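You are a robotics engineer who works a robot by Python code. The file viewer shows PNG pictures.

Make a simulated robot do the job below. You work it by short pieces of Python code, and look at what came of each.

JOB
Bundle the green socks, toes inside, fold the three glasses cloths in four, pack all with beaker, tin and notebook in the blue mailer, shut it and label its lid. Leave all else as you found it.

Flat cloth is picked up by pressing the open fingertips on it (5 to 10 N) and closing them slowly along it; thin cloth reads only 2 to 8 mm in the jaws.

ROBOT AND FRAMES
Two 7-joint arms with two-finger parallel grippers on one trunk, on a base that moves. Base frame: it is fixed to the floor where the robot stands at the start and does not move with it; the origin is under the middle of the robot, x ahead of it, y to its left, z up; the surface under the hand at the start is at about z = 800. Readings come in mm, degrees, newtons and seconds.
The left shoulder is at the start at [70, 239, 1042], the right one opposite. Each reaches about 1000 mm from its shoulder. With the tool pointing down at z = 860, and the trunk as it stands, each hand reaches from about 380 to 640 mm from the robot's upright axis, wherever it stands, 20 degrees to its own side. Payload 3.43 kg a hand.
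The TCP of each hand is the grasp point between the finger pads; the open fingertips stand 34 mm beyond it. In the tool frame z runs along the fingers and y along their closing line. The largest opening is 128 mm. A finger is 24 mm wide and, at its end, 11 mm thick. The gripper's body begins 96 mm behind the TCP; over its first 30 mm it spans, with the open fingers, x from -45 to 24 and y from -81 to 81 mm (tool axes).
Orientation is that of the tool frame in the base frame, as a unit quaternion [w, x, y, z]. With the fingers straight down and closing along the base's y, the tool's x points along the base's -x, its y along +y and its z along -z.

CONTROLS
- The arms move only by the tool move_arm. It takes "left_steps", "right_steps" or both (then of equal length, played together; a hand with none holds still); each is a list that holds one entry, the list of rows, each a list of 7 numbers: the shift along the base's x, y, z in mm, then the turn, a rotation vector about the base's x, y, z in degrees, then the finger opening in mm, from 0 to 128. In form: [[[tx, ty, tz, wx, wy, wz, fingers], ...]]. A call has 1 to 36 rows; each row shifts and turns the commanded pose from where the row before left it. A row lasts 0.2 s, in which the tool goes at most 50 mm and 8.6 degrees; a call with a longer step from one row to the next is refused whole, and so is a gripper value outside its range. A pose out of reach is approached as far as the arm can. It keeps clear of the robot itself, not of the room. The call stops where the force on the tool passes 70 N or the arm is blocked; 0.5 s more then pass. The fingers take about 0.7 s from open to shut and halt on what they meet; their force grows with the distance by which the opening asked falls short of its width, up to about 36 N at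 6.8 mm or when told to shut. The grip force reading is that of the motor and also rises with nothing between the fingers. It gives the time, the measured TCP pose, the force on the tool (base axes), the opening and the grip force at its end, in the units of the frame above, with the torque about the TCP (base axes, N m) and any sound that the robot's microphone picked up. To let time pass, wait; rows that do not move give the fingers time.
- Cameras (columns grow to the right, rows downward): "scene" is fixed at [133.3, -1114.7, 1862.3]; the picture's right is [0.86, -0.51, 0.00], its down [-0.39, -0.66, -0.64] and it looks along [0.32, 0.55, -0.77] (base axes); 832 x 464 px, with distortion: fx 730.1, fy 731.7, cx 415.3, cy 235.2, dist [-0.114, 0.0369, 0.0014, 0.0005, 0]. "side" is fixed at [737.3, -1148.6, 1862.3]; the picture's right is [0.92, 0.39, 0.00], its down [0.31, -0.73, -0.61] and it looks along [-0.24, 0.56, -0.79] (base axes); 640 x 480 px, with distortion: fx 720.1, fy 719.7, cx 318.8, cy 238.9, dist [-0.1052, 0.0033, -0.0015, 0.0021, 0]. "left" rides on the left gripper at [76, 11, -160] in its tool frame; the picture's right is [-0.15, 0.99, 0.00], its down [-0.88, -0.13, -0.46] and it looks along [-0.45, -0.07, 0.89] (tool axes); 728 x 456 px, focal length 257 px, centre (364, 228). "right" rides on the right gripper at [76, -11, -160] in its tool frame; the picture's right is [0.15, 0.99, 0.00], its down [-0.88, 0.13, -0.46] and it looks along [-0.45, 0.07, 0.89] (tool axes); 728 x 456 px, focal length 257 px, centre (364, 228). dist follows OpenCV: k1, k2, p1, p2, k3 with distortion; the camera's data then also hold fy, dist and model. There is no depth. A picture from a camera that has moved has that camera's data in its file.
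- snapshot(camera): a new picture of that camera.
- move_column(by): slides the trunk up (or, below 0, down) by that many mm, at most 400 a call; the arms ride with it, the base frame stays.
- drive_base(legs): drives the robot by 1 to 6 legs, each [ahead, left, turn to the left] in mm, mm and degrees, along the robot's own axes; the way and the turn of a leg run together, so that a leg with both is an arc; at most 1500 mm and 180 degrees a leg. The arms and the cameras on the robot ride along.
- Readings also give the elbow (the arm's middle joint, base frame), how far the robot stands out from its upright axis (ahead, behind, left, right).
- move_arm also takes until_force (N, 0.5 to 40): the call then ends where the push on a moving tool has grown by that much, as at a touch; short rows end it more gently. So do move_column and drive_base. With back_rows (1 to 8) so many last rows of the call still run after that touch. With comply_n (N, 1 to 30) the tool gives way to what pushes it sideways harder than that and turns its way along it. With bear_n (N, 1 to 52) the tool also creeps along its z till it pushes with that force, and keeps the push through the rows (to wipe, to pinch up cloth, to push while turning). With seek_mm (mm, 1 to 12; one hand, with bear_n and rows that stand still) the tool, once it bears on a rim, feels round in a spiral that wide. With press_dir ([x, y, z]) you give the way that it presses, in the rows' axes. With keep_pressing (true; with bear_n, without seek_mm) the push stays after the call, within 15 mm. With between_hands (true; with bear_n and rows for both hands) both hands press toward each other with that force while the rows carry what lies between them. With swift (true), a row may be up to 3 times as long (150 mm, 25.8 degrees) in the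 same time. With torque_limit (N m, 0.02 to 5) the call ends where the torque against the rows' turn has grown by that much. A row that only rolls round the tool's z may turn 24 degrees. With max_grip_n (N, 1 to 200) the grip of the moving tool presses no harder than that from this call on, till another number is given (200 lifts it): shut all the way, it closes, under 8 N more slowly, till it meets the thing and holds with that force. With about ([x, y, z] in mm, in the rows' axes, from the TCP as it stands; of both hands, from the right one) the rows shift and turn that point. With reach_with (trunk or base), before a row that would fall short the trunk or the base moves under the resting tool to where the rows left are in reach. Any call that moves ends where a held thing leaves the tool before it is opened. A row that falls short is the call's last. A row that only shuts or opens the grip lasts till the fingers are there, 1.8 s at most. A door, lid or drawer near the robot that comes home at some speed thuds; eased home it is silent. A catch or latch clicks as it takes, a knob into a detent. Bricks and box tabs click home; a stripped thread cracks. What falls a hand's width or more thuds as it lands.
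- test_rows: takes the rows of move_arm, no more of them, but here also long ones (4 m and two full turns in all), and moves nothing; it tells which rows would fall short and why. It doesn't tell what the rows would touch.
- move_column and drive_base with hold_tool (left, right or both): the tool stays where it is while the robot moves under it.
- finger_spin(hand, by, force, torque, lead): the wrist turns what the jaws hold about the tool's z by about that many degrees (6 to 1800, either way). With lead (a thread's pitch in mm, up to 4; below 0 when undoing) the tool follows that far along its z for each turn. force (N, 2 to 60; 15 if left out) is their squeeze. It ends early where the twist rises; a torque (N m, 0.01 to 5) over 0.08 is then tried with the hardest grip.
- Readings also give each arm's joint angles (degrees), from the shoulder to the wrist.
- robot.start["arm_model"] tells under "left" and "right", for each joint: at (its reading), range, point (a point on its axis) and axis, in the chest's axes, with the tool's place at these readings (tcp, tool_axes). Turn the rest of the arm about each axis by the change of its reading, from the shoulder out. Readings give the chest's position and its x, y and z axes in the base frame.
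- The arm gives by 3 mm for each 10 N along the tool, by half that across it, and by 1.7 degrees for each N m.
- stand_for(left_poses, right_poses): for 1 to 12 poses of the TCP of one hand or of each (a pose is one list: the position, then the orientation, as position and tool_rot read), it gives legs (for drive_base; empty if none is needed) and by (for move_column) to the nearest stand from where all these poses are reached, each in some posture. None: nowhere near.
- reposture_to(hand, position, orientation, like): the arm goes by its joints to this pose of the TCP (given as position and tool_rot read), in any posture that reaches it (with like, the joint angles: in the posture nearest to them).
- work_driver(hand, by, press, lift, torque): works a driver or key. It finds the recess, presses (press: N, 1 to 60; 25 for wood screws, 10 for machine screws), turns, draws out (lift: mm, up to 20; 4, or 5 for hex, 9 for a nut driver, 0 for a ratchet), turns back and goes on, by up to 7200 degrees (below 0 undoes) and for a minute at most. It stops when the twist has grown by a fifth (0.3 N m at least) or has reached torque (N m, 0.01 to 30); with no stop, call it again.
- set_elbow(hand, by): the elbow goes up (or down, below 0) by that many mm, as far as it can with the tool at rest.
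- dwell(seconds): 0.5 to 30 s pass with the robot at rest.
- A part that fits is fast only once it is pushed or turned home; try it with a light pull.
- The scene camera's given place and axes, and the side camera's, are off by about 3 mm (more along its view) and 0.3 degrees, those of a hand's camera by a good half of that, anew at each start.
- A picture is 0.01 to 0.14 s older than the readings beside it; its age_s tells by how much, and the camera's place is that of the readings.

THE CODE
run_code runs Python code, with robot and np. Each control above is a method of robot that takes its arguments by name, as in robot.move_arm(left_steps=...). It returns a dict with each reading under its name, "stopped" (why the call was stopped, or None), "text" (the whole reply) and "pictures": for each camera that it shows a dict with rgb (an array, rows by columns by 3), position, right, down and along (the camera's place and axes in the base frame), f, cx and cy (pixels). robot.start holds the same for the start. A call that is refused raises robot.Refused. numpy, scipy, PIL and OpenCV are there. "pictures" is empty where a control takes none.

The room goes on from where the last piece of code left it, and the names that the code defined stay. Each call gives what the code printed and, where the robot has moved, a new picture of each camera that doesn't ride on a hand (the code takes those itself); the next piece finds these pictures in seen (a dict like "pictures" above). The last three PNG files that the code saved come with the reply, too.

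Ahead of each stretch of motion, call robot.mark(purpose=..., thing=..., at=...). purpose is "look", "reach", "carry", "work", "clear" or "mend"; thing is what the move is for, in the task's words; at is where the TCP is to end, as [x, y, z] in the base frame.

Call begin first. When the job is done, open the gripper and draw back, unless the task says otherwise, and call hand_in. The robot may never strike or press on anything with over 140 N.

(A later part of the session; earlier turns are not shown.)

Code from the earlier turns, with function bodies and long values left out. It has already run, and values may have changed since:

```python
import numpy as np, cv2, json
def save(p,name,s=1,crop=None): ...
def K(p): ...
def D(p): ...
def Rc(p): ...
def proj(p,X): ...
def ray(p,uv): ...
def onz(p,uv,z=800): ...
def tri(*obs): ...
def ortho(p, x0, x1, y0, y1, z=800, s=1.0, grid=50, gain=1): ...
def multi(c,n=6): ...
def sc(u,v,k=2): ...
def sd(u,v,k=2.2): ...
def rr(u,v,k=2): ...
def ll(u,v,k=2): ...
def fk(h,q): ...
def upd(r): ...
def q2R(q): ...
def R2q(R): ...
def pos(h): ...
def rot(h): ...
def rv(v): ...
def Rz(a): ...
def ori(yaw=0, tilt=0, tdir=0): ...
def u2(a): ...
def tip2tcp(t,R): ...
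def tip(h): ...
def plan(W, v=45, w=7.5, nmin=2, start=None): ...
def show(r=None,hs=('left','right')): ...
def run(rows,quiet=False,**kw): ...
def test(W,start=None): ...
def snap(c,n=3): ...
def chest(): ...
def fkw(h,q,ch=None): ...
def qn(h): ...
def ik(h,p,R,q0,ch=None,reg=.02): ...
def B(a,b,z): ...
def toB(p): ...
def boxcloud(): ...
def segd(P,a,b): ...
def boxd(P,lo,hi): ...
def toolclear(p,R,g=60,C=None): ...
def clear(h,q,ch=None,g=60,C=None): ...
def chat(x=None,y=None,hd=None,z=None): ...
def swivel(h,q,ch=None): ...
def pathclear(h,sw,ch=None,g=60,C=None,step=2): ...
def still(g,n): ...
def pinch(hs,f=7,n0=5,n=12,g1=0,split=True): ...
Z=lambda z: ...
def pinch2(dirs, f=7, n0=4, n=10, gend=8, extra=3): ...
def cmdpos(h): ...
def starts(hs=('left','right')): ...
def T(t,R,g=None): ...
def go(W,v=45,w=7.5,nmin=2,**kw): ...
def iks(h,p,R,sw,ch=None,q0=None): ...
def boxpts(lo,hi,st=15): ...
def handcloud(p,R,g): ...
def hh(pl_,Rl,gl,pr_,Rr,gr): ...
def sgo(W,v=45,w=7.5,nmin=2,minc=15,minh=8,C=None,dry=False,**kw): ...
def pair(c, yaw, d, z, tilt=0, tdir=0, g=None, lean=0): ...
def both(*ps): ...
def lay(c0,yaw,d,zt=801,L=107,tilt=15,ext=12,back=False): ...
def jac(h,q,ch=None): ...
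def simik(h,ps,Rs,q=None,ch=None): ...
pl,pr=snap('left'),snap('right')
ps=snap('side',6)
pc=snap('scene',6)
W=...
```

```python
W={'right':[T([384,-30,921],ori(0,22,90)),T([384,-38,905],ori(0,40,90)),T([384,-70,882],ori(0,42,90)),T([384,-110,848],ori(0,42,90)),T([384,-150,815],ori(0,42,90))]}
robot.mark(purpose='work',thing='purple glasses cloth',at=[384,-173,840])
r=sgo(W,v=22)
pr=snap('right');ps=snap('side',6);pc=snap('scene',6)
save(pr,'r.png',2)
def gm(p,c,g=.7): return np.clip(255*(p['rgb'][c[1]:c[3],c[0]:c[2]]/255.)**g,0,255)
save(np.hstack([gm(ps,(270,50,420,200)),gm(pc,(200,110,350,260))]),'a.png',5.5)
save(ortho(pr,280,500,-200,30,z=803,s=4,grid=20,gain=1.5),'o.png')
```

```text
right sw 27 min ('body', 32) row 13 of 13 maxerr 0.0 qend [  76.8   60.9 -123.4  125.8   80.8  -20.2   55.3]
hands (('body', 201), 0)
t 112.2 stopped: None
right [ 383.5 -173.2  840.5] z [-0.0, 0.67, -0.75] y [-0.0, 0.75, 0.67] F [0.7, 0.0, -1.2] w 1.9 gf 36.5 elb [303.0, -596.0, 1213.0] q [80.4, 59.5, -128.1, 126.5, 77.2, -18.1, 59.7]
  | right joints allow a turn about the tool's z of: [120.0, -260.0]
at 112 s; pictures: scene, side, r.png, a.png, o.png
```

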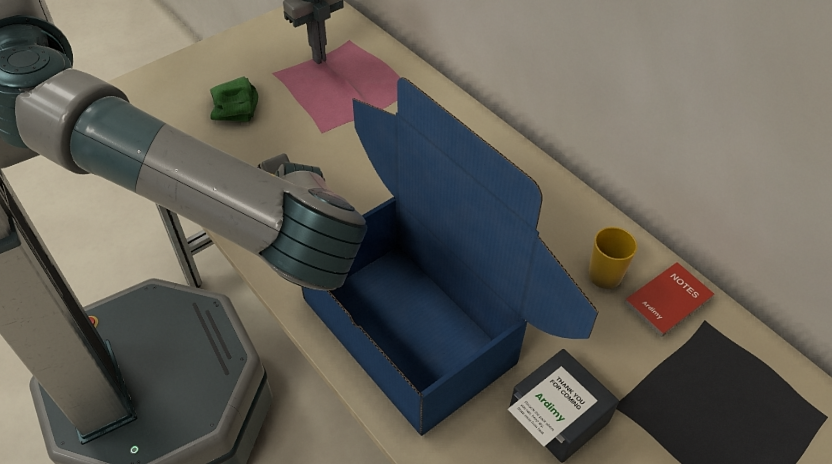

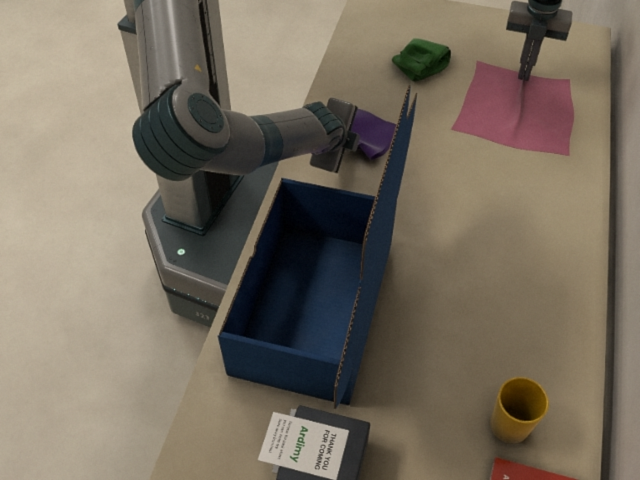

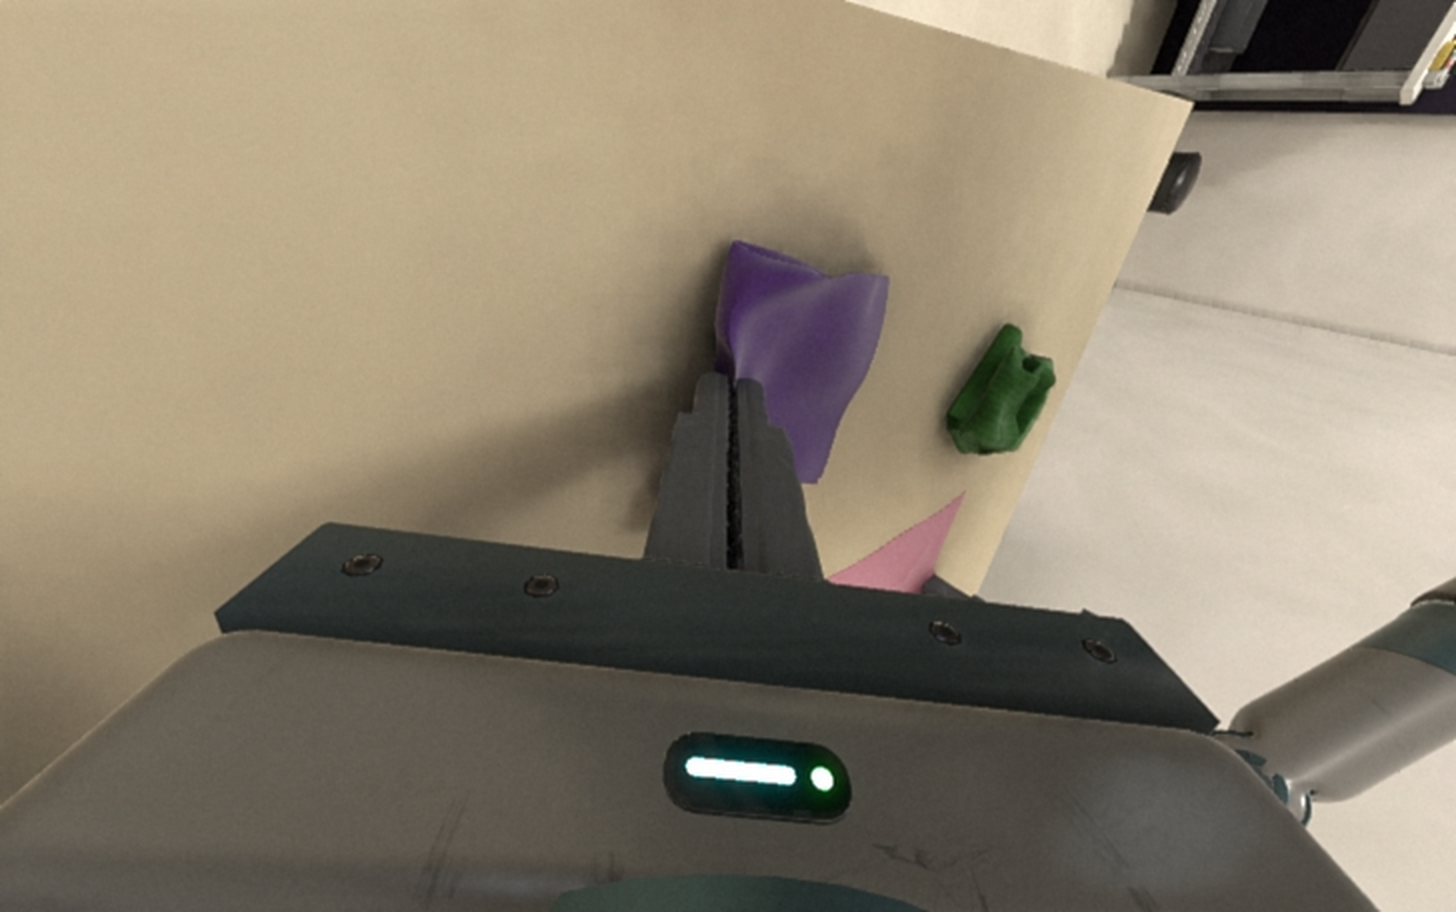

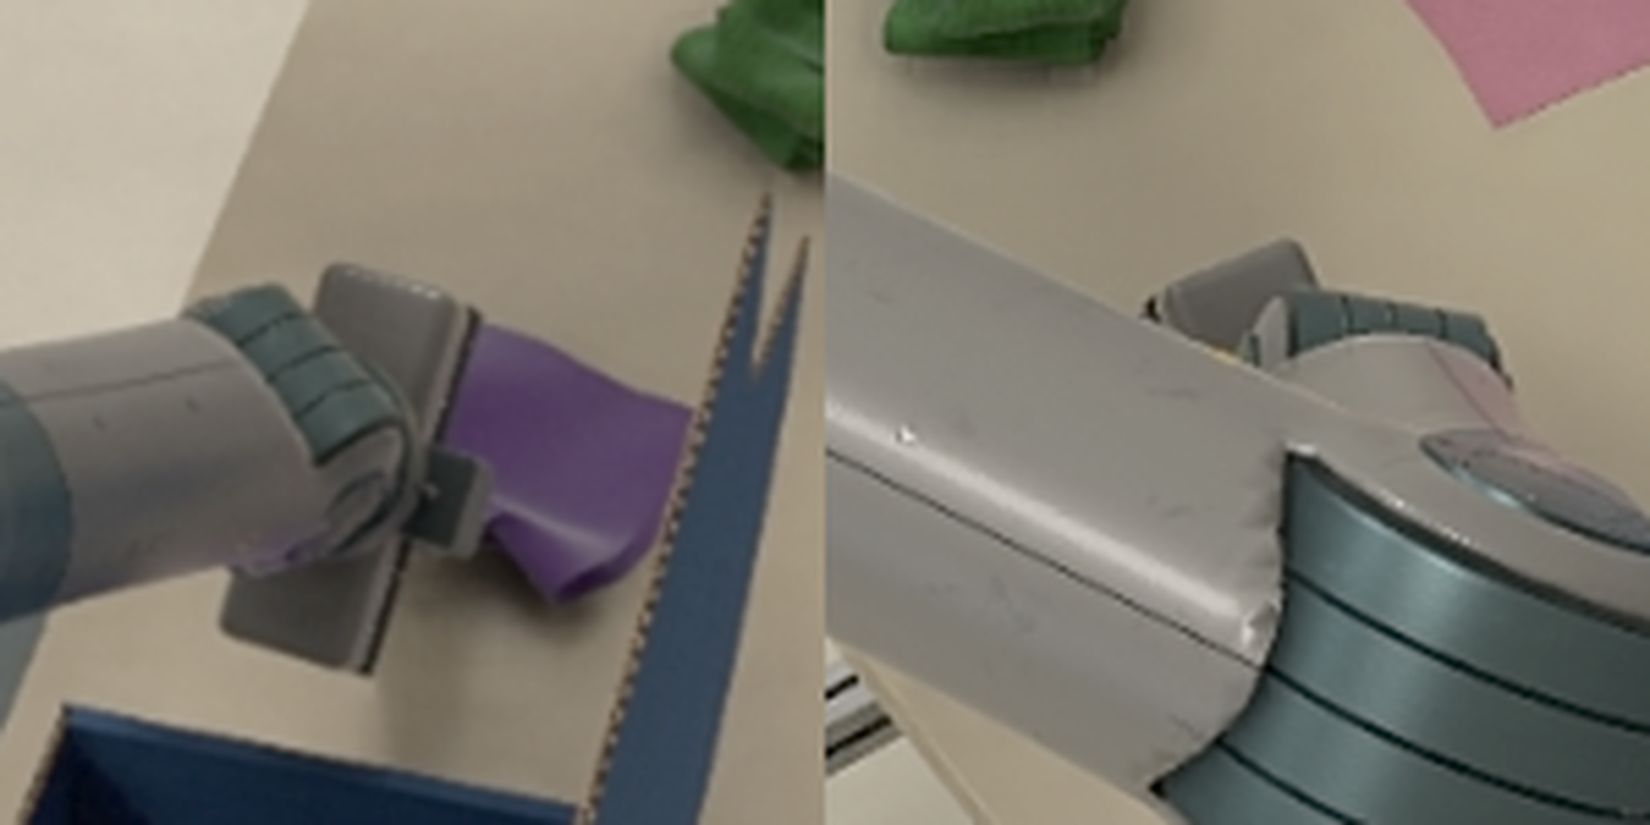

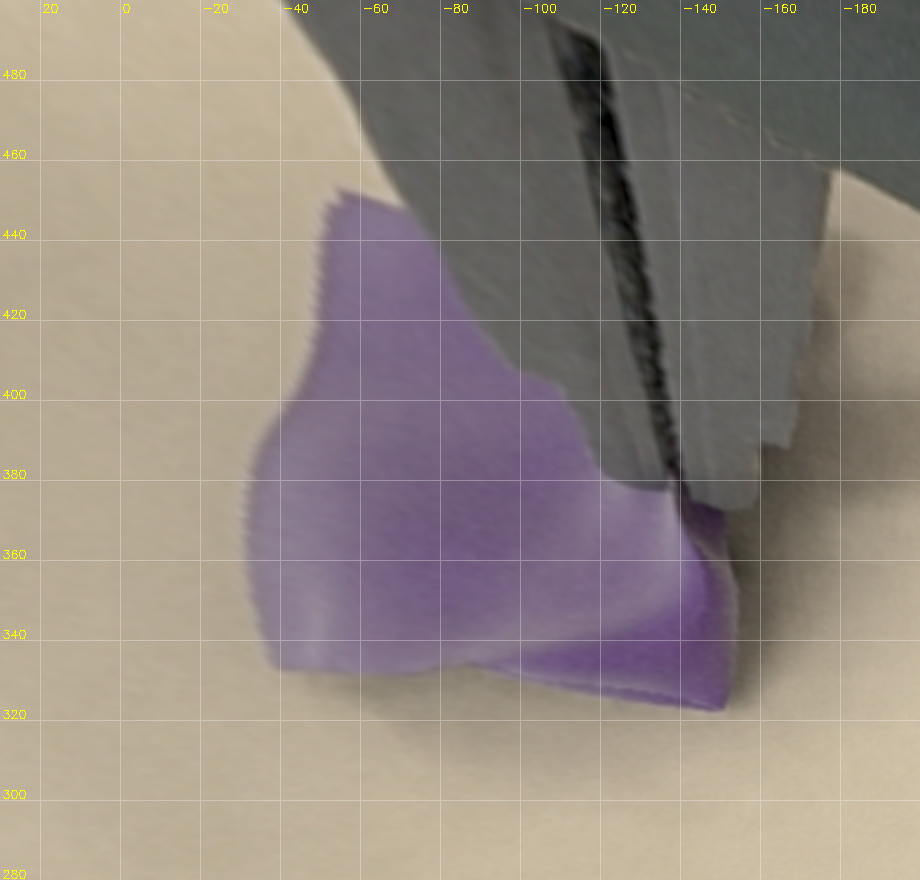

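```python
robot.mark(purpose='clear',thing='purple glasses cloth',at=[400,-130,930])
R1=rot('right');t0=tip('right')
r=go({'right':[T(t0+8*R1[:,1]+[0,0,-2],R1,18)]},v=4,nmin=3,quiet=True)
r=sgo({'right':[T(t0+[0,-18,14],R1,20),T([388,-160,865],ori(8,25,90),28),T([405,-120,905],ori(35,5,90),36)]},v=35,minc=8)
print(swivel('right',qn('right')))
pr=snap('right');ps=snap('side',6);pc=snap('scene',6);pl=snap('left')
save(np.hstack([gm(ps,(270,50,420,200)),gm(pc,(200,110,350,260))]),'a.png',5.5)
save(ortho(pr,280,500,-200,30,z=805,s=4,grid=20,gain=1.5),'o.png');save(pr,'r.png',2)
```

```text
right sw 27 min ('body', 30) row 2 of 9 maxerr 0.0 qend [ 103.2   30.8 -126.   135.5   75.1  -56.7   70.2]
hands (('body', 274), 9)
t 116.2 stopped: None
right [ 405.9 -123.   938.7] z [0.0, 0.09, -1.0] y [-0.57, 0.82, 0.07] F [0.1, -0.5, -0.2] w 34.9 gf 0.0 elb [442.0, -452.0, 1309.0] q [98.0, 33.5, -119.4, 136.1, 74.5, -63.2, 69.2]
  | right joints allow a turn about the tool's z of: [110.0, -250.0]
20.74500798112441
at 116 s; pictures: scene, side, a.png, o.png, r.png
```

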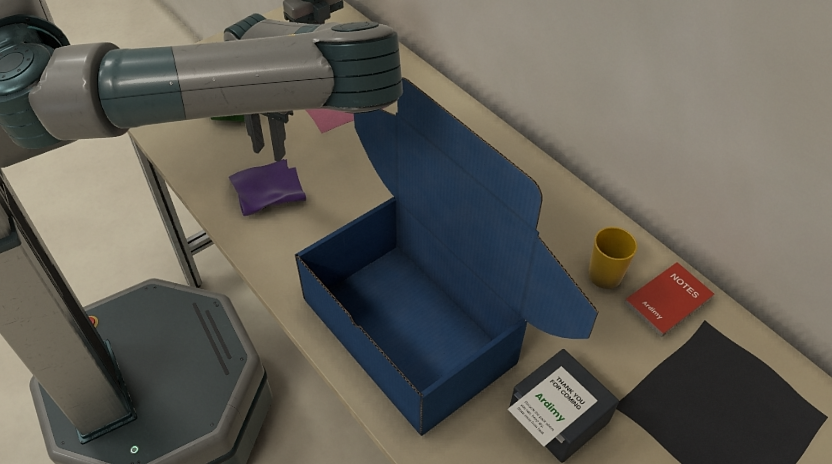

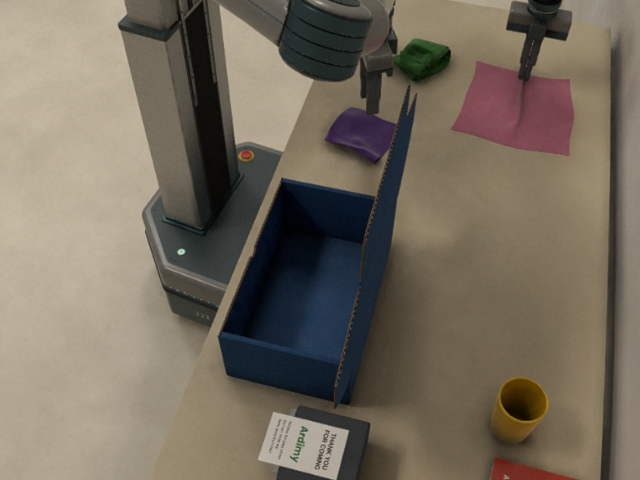

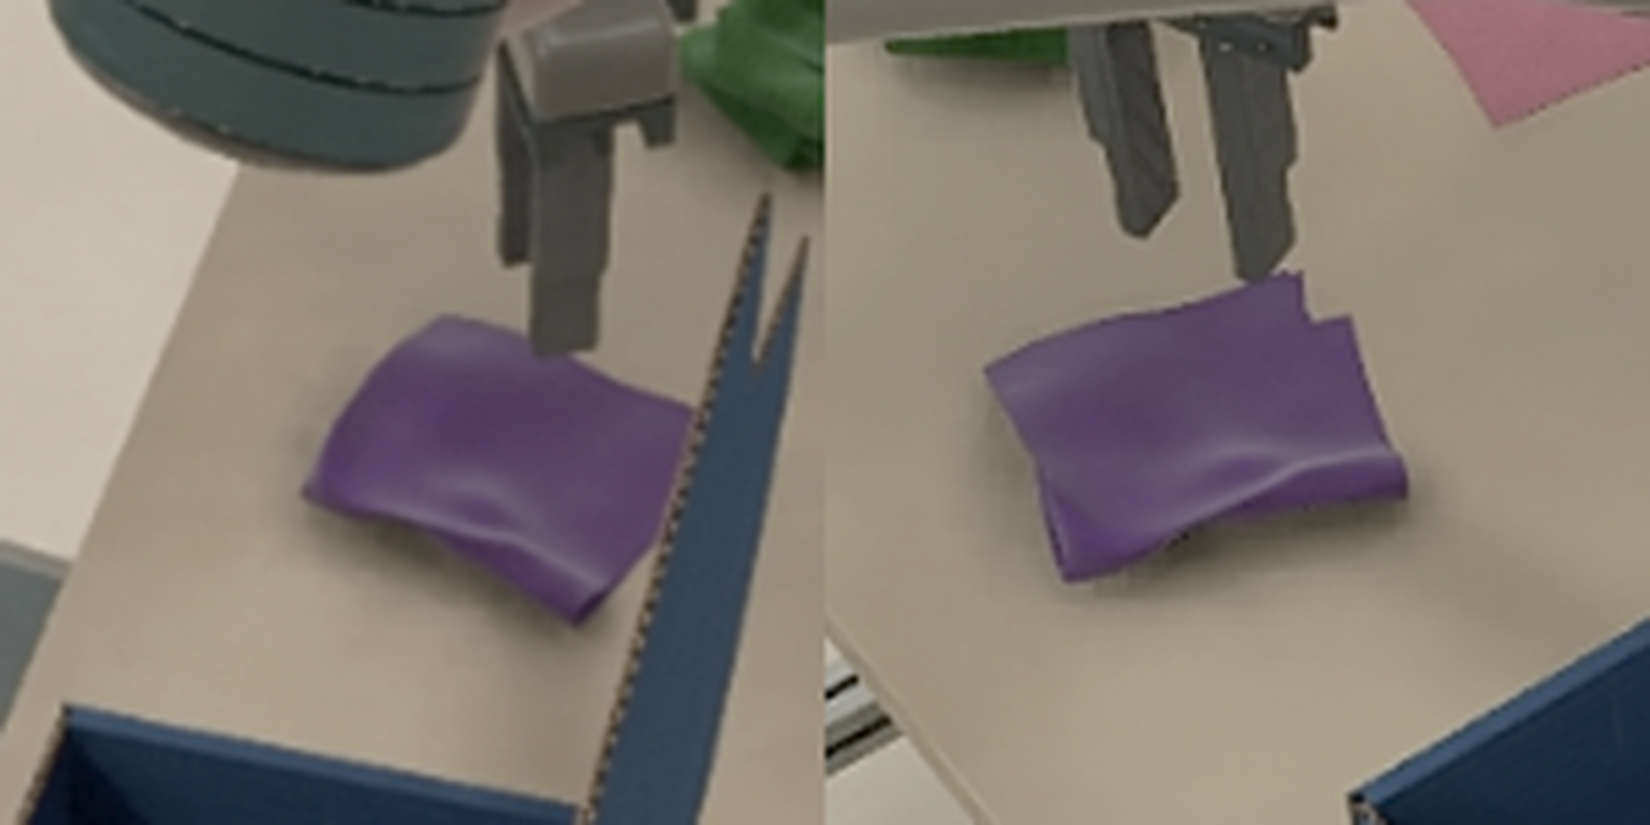

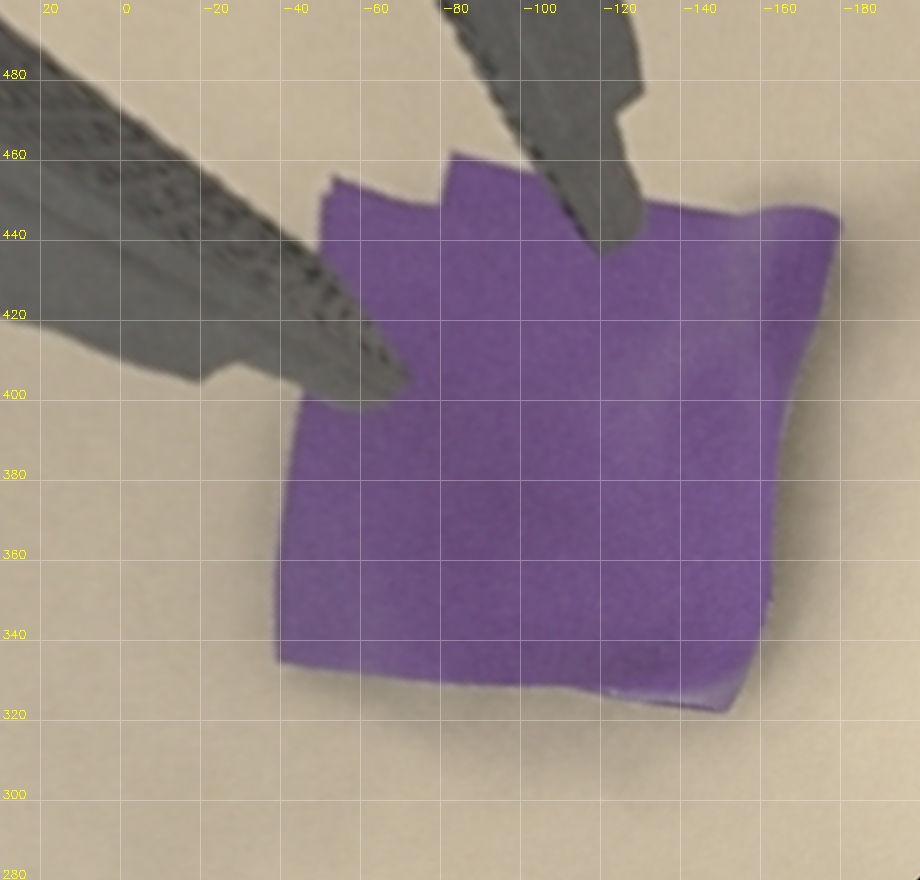

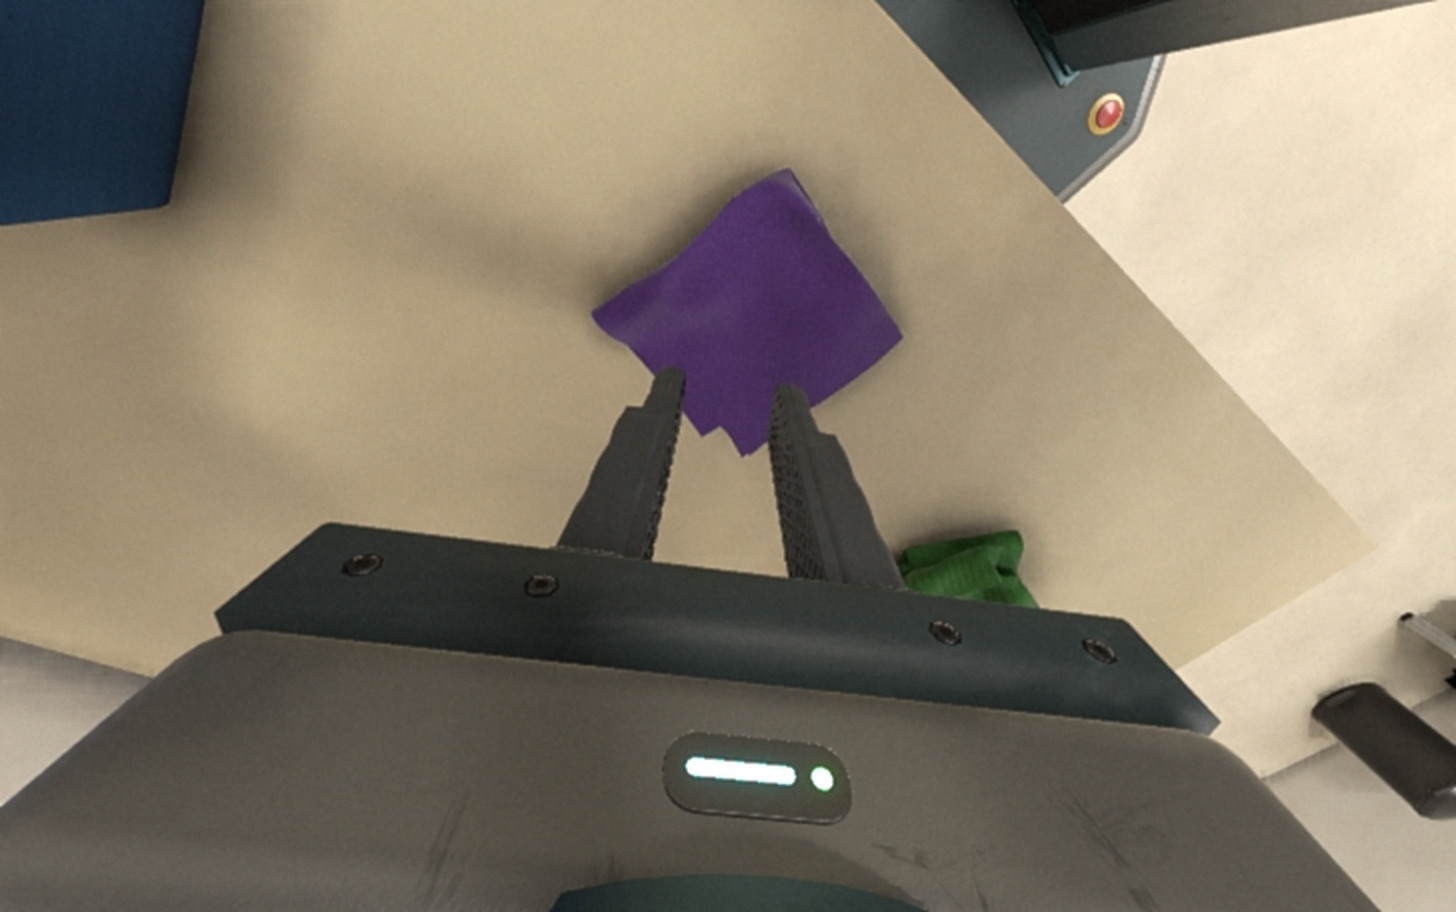

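```python
robot.mark(purpose='reach',thing='pink glasses cloth',at=[682,5,860])
W={'right':[T([480,-20,915],ori(65),36),T([620,5,880],ori(90),36),T([682,5,835],ori(96),36)]}
rows=plan(W,45,8,2,starts());pathclear('right',8);qq=simik('right',*plan.poses['right']);print([round(swivel('right',q)) for q in qq])
r=sgo(W,v=45,w=8)
print(swivel('right',qn('right')),clear('right',qn('right')))
pr=snap('right');pl=snap('left')
save(np.hstack([ortho(pl,520,840,-50,290,z=801,s=2.3,grid=20),ortho(pr,520,840,-50,290,z=801,s=2.3,grid=20)]),'o.png')
```

```text
right sw 8 min ('fore', 20) row 4 of 12 maxerr 0.0 qend [  81.2    7.3 -102.7   66.5   87.4  -73.8  -35.5]
[21, 21, 22, 22, 23, 23, 23, 22, 22, 21, 21, 20]
right sw 21 min ('fore', 51) row 0 of 11 maxerr 0.0 qend [  87.1    5.3 -114.5   66.5   97.6  -66.1  -35.8]
hands (('body', 105), 8)
t 119.0 stopped: None
right [681.8   6.3 868.8] z [-0.0, 0.0, -1.0] y [-0.99, -0.1, 0.0] F [0.1, -0.2, 0.0] w 34.9 gf 0.0 elb [498.0, -252.0, 1236.0] q [86.7, 5.7, -113.0, 67.3, 96.1, -67.1, -34.7]
  | right joints allow a turn about the tool's z of: [210.0, -130.0]
19.172437352374814 ('upper', 63)
at 119 s; pictures: scene, side, o.png
```

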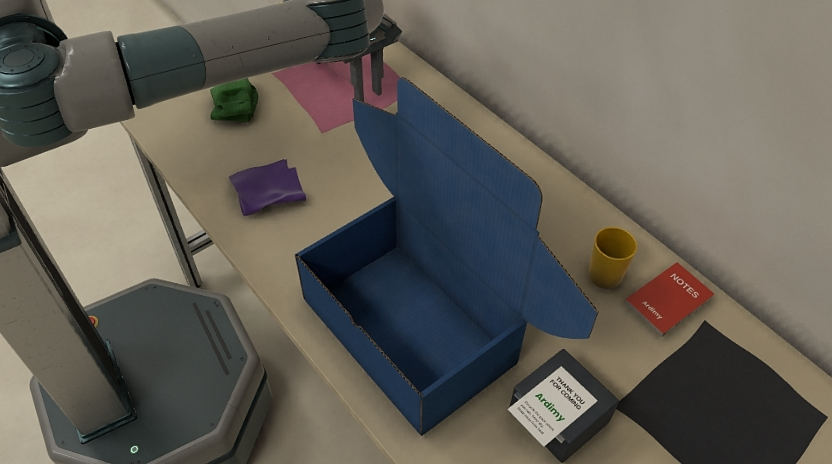

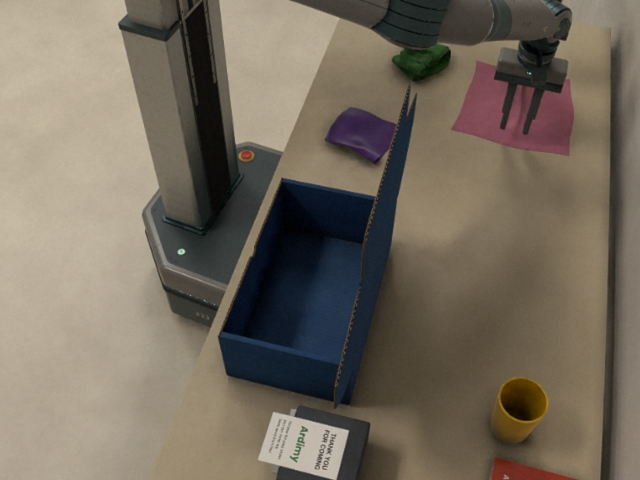

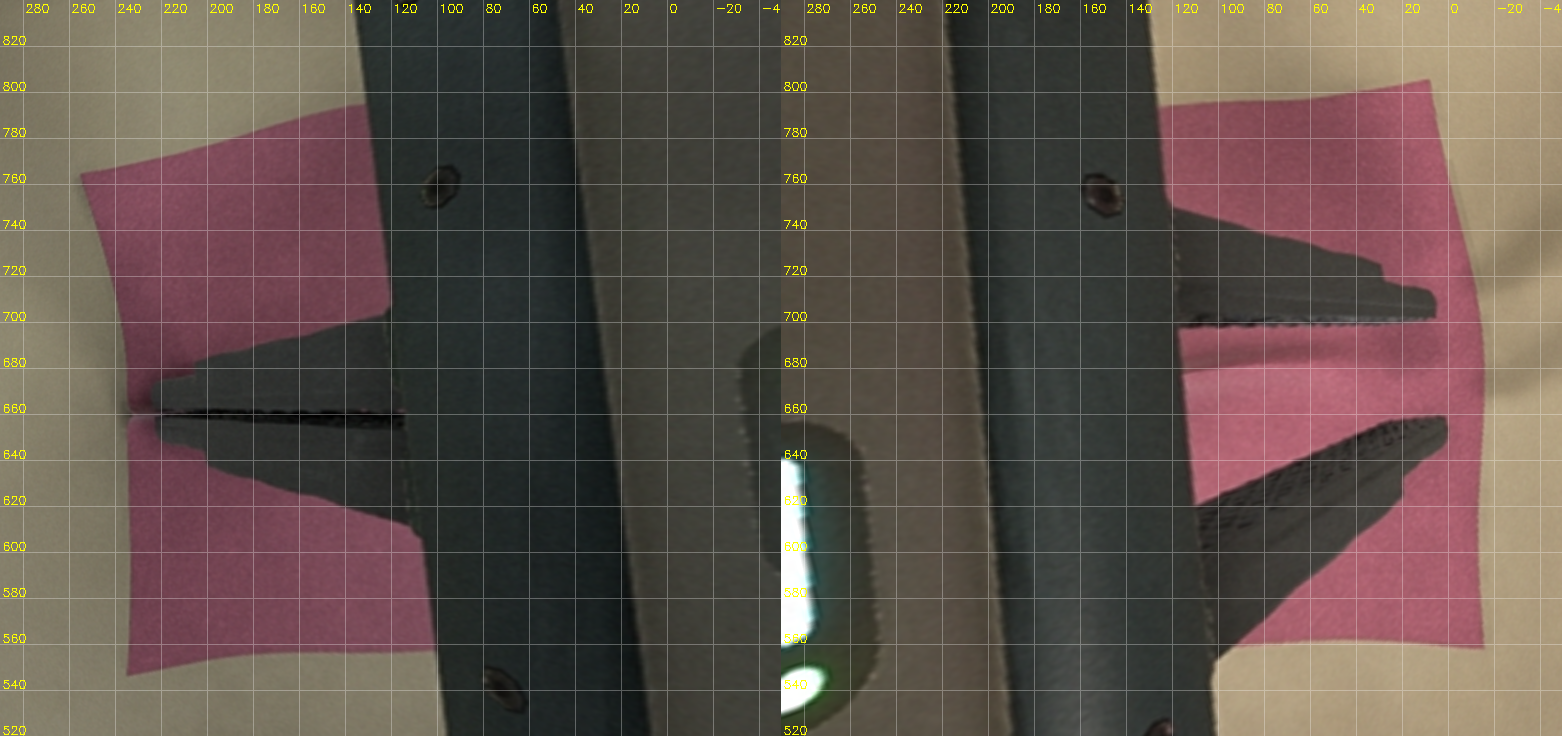

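```python
r=sgo({'right':[T([682.5,5,805],ori(96),36)]},v=20,quiet=True)
robot.mark(purpose='work',thing='pink glasses cloth',at=[682,5,835])
r=pinch2({'right':np.zeros(3)},f=7,n0=4,n=9,gend=6)
c=(tip('left')+tip('right'))/2;d=np.linalg.norm((tip('left')-tip('right'))[:2]);print(c,d)
W=both(pair(c,5.8,d,860),pair(c+[8,10,0],5,d,915),pair([700,150],3,d,926))
W2=both(*lay([712,170],2,d,tilt=38,back=True,ext=14))
for h in W: W[h]+=W2[h]
rows=plan(W,26,7.5,2,starts())
qq=simik('right',*plan.poses['right']);print([(round(swivel('right',q)),clear('right',q)[1]) for q in qq]);pathclear('right',8)
sgo(W,v=26,dry=True)
```

```text
right sw 19 min ('fore', 60) row 3 of 3 maxerr 0.0 qend [  83.8    4.8 -113.9   63.9   95.3  -65.2  -36.7]
hands (('wrist', 112), 0)
t 129.2 stopped: None
right [683.1   4.  834.7] z [-0.0, -0.0, -1.0] y [-0.99, -0.11, 0.0] F [-1.2, -0.8, 7.3] w 2.3 gf 3.9 elb [495.0, -244.0, 1214.0] q [83.7, 4.5, -114.4, 63.9, 95.2, -64.9, -36.7]
  | left_mean force: [-0.55, -0.09, 0.27]
  | right_mean force: [-0.8, -0.42, 6.71]
  | right joints allow a turn about the tool's z of: [210.0, -130.0]
[671.9 109.4 803.6] 212.28181819931694
[(20, 60), (20, 64), (20, 63), (20, 65), (19, 73), (19, 84), (19, 97), (19, 116), (18, 134), (19, 122), (21, 109), (24, 105), (28, 107), (29, 108), (30, 107), (30, 104), (30, 100)]
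right sw 8 min ('fore', 16) row 16 of 17 maxerr 0.0 qend [  75.     6.4 -114.1  104.6   30.5  -82.1   22.8]
left sw 12 min ('body', 418) row 0 of 16 maxerr 0.0 qend [  67.3   52.7 -106.7  122.9   17.1  -68.5    5. ]
right sw 20 min ('fore', 56) row 16 of 16 maxerr 0.0 qend [  82.1    2.5 -122.9  104.6   34.7  -76.7   31.4]
hands (('wrist', 112), 2)
at 129 s; pictures: scene, side
```

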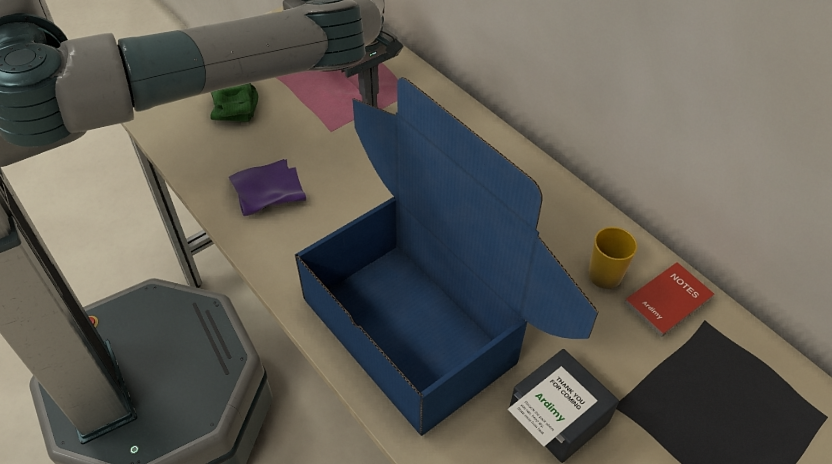

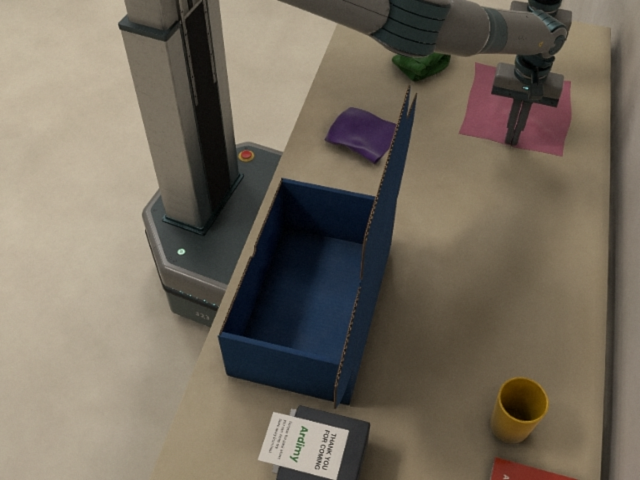

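```python
robot.mark(purpose='work',thing='pink glasses cloth',at=[574,60,839])
W=both(pair(c,5.8,d,860,g=0),pair(c+[8,10,0],5,d,915),pair([700,150],3,d,927),*lay([712,170],2,d,zt=803,L=106,tilt=38,back=True,ext=15))
r=sgo(W,v=26)
print(swivel('right',qn('right')),clear('right',qn('right')))
pr=snap('right');pl=snap('left')
save(pl,'l.png',2)
save(np.hstack([ortho(pl,520,760,10,320,z=801,s=2.5,grid=20),ortho(pr,520,760,10,320,z=801,s=2.5,grid=20)]),'o.png')
```

```text
left sw 12 min ('body', 418) row 0 of 16 maxerr 0.0 qend [  67.5   52.8 -106.7  123.1   17.3  -68.6    5. ]
right sw 20 min ('fore', 57) row 0 of 16 maxerr 0.0 qend [  82.3    2.6 -122.8  104.8   34.8  -76.8   31.4]
hands (('wrist', 112), 2)
t 133.1 stopped: None
left [566.8 271.1 838.1] z [0.61, 0.03, -0.79] y [0.79, 0.03, 0.61] F [1.0, 0.5, -0.4] w 1.9 gf 35.6 elb [333.0, 561.0, 1163.0] q [69.6, 52.6, -109.2, 123.6, 17.4, -68.6, 6.8]
right [573.6  58.  838.3] z [0.62, 0.02, -0.78] y [-0.78, -0.03, -0.62] F [-0.2, -0.3, -0.8] w 1.9 gf 36.6 elb [496.0, -211.0, 1226.0] q [86.4, -0.3, -127.9, 105.6, 36.5, -74.2, 37.2]
  | left joints allow a turn about the tool's z of: [210.0, -270.0]
  | right joints allow a turn about the tool's z of: [220.0, -230.0]
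26.580738795296835 ('fore', 86)
at 133 s; pictures: scene, side, l.png, o.png
```

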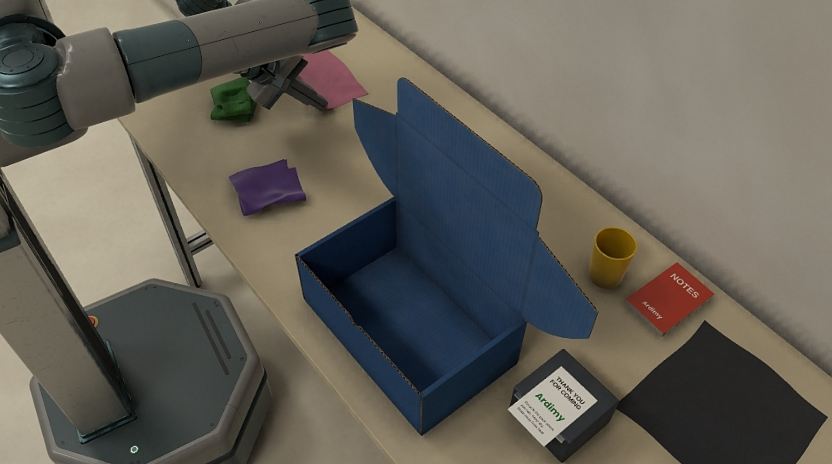

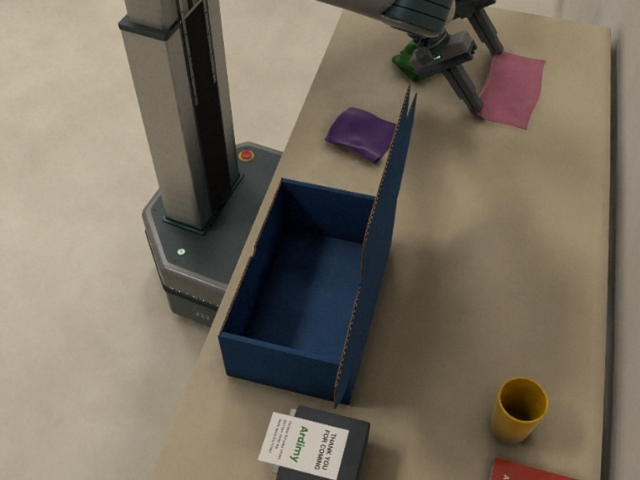

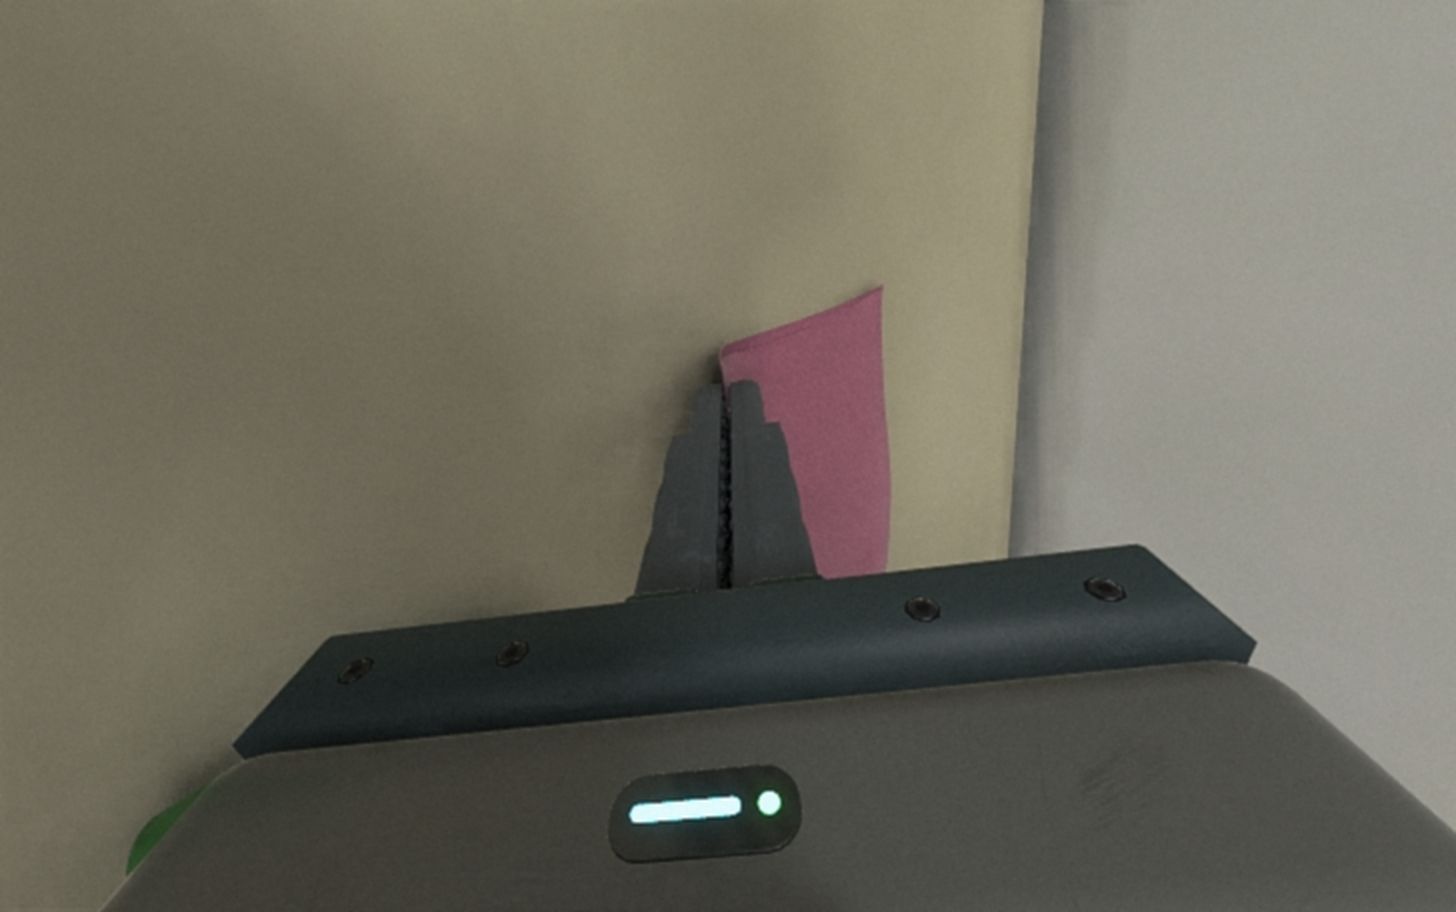

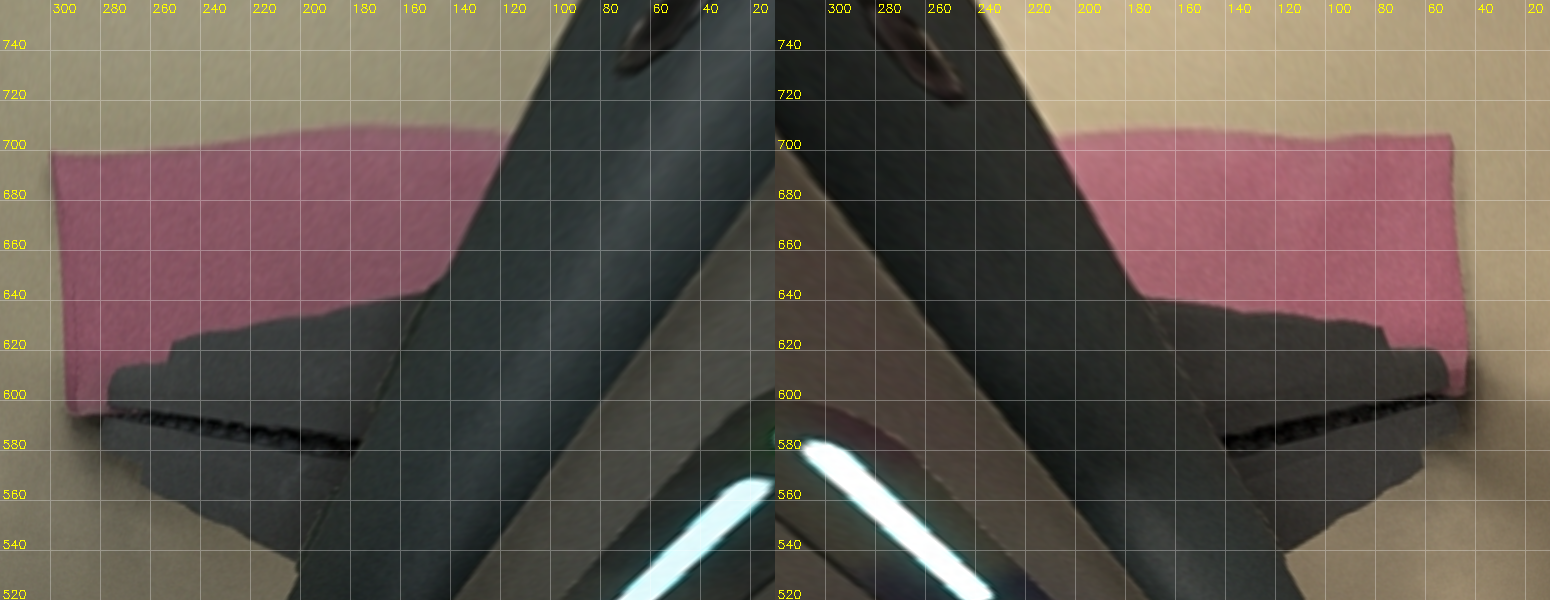

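```python
robot.mark(purpose='clear',thing='pink glasses cloth',at=[545,60,860])
W={}
for h,sg in(('left',1),('right',-1)):
    R1=rot(h);t0=tip(h);up=sg*R1[:,1]
    W[h]=[T(t0+5*up+[-3,0,-1],R1,13),T(t0+[-26,0,2],R1,14)]
r=go(W,v=6,quiet=True)
robot.mark(purpose='reach',thing='pink glasses cloth',at=[644,171,870])
W={'left':[T([565,268,855],ori(-80,28,2),25),T([600,230,885],ori(-45,12,2),36),T([636,182,865],ori(-10,2,2),40),T([644,171,840],ori(2),40)],
   'right':[T([560,52,858],ori(88,28,2),20),T([500,-10,905],ori(80,14,2),30),T([440,-80,935],ori(70,4,2),36),T([410,-140,950],ori(60),36)]}
rows=plan(W,45,8,2,starts())
qq=simik('right',*plan.poses['right']);print([(round(swivel('right',q)),clear('right',q)[1]) for q in qq]);pathclear('right',12)
r=sgo(W,v=45,w=8)
print(swivel('right',qn('right')),clear('right',qn('right')))
pl=snap('left');ps=snap('side',6)
save(ortho(pl,540,760,10,320,z=802,s=3.5,grid=20),'o.png');save(gm(ps,(440,30,600,160)),'a.png',6)
```

```text
[(25, 86), (25, 93), (24, 89), (23, 85), (22, 81), (22, 77), (21, 73), (21, 71), (20, 71), (20, 71), (19, 71), (19, 70), (18, 71), (18, 74), (18, 78)]
right sw 12 min ('upper', 29) row 6 of 15 maxerr 0.0 qend [  95.5   37.  -107.2  136.2   82.9  -77.    39.4]
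left sw 14 min ('body', 356) row 14 of 14 maxerr 0.0 qend [  85.2   29.4 -108.    87.9   86.2  -69.7   61.8]
right sw 25 min ('body', 81) row 14 of 14 maxerr 0.0 qend [ 107.4   32.5 -121.7  136.2   84.3  -64.    40.9]
hands (('body', 92), 4)
t 139.2 stopped: None
left [643.8 170.  874.6] z [-0.0, -0.0, -1.0] y [-0.03, 1.0, -0.0] F [-1.0, -0.8, -0.1] w 39.9 gf 0.0 elb [438.0, 436.0, 1170.0] q [74.3, 31.6, -90.0, 88.8, 76.8, -81.5, 59.7]
right [ 409.8 -140.5  983. ] z [0.0, 0.0, -1.0] y [-0.86, 0.5, -0.0] F [0.4, 0.3, 0.3] w 37.0 gf 0.0 elb [434.0, -459.0, 1333.0] q [101.3, 34.7, -114.0, 137.0, 83.0, -71.2, 41.7]
  | left joints allow a turn about the tool's z of: [230.0, -110.0]
  | right joints allow a turn about the tool's z of: [130.0, -210.0]
17.98363327039612 ('fore', 77)
at 139 s; pictures: scene, side, o.png, a.png
```

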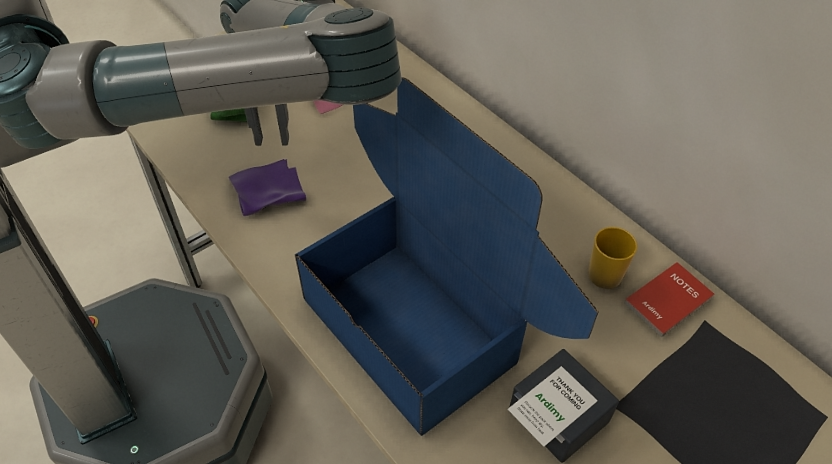

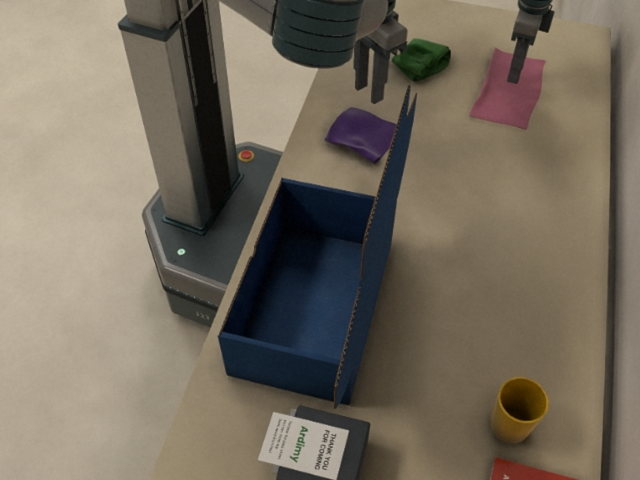

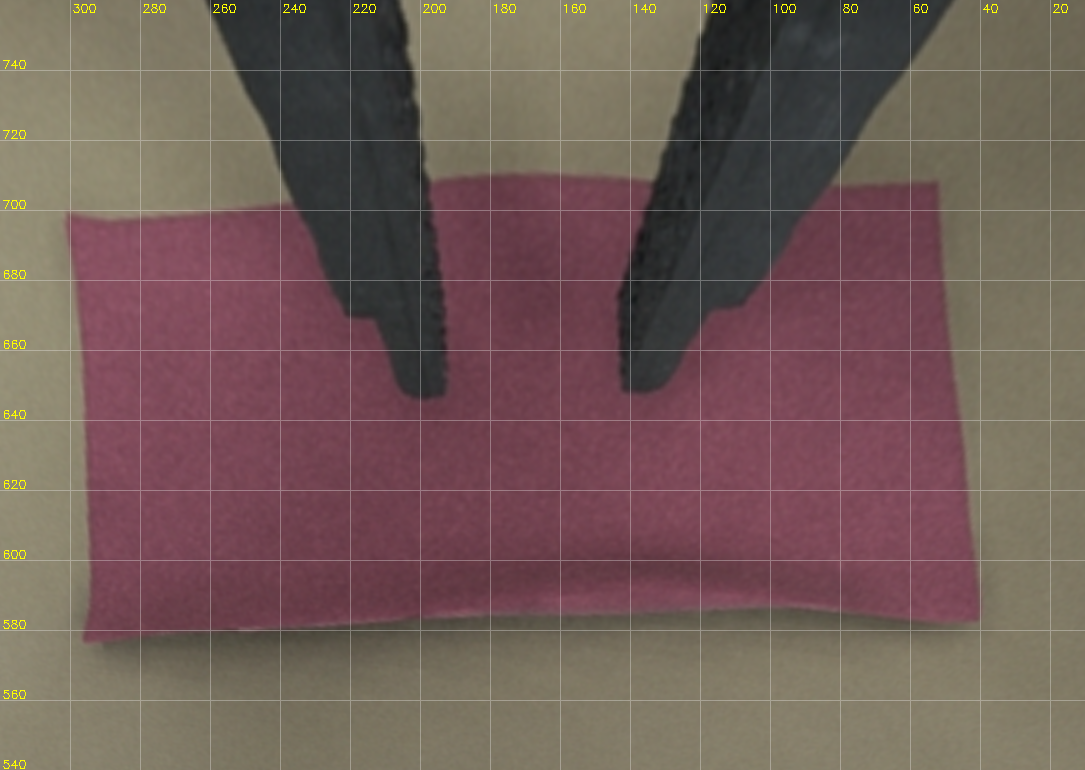

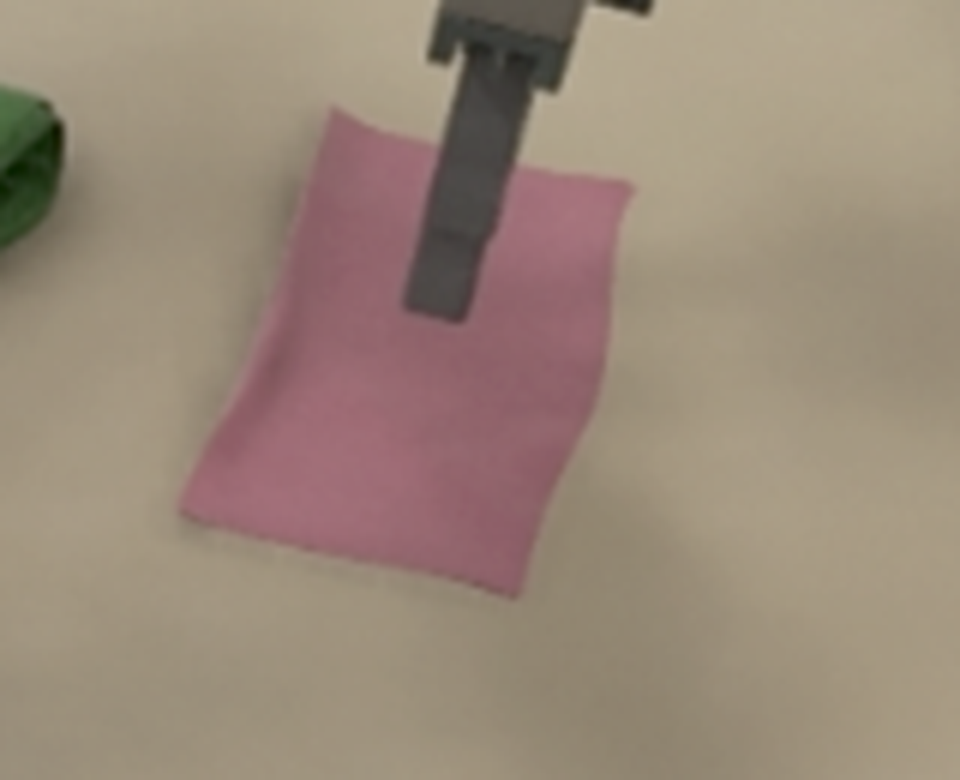

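```python
r=sgo({'left':[T([639,171,806],ori(3),40)]},v=20,quiet=True)
robot.mark(purpose='work',thing='pink glasses cloth',at=[639,171,836])
r=pinch2({'left':np.zeros(3)},f=8,n0=5,n=9,gend=7)
pl=snap('left');ps=snap('side',6)
save(ortho(pl,540,760,10,320,z=802,s=3.5,grid=20),'o.png');save(gm(ps,(440,30,600,160)),'a.png',6)
```

```text
left sw -2 min ('body', 355) row 2 of 3 maxerr 0.0 qend [ 71.2  30.7 -90.5  86.7  74.1 -79.2  60.6]
hands (('body', 256), 2)
t 146.3 stopped: None
left [639.9 171.4 835.7] z [-0.0, 0.0, -1.0] y [-0.06, 1.0, 0.0] F [-0.3, 1.0, 8.7] w 1.9 gf 32.1 elb [435.0, 431.0, 1151.0] q [71.8, 30.8, -91.8, 86.7, 74.7, -78.4, 60.9]
  | left_mean force: [-0.73, -0.07, 7.56]
  | right_mean force: [0.14, 0.21, -0.03]
  | left joints allow a turn about the tool's z of: [230.0, -140.0]
at 146 s; pictures: scene, side, o.png, a.png
```

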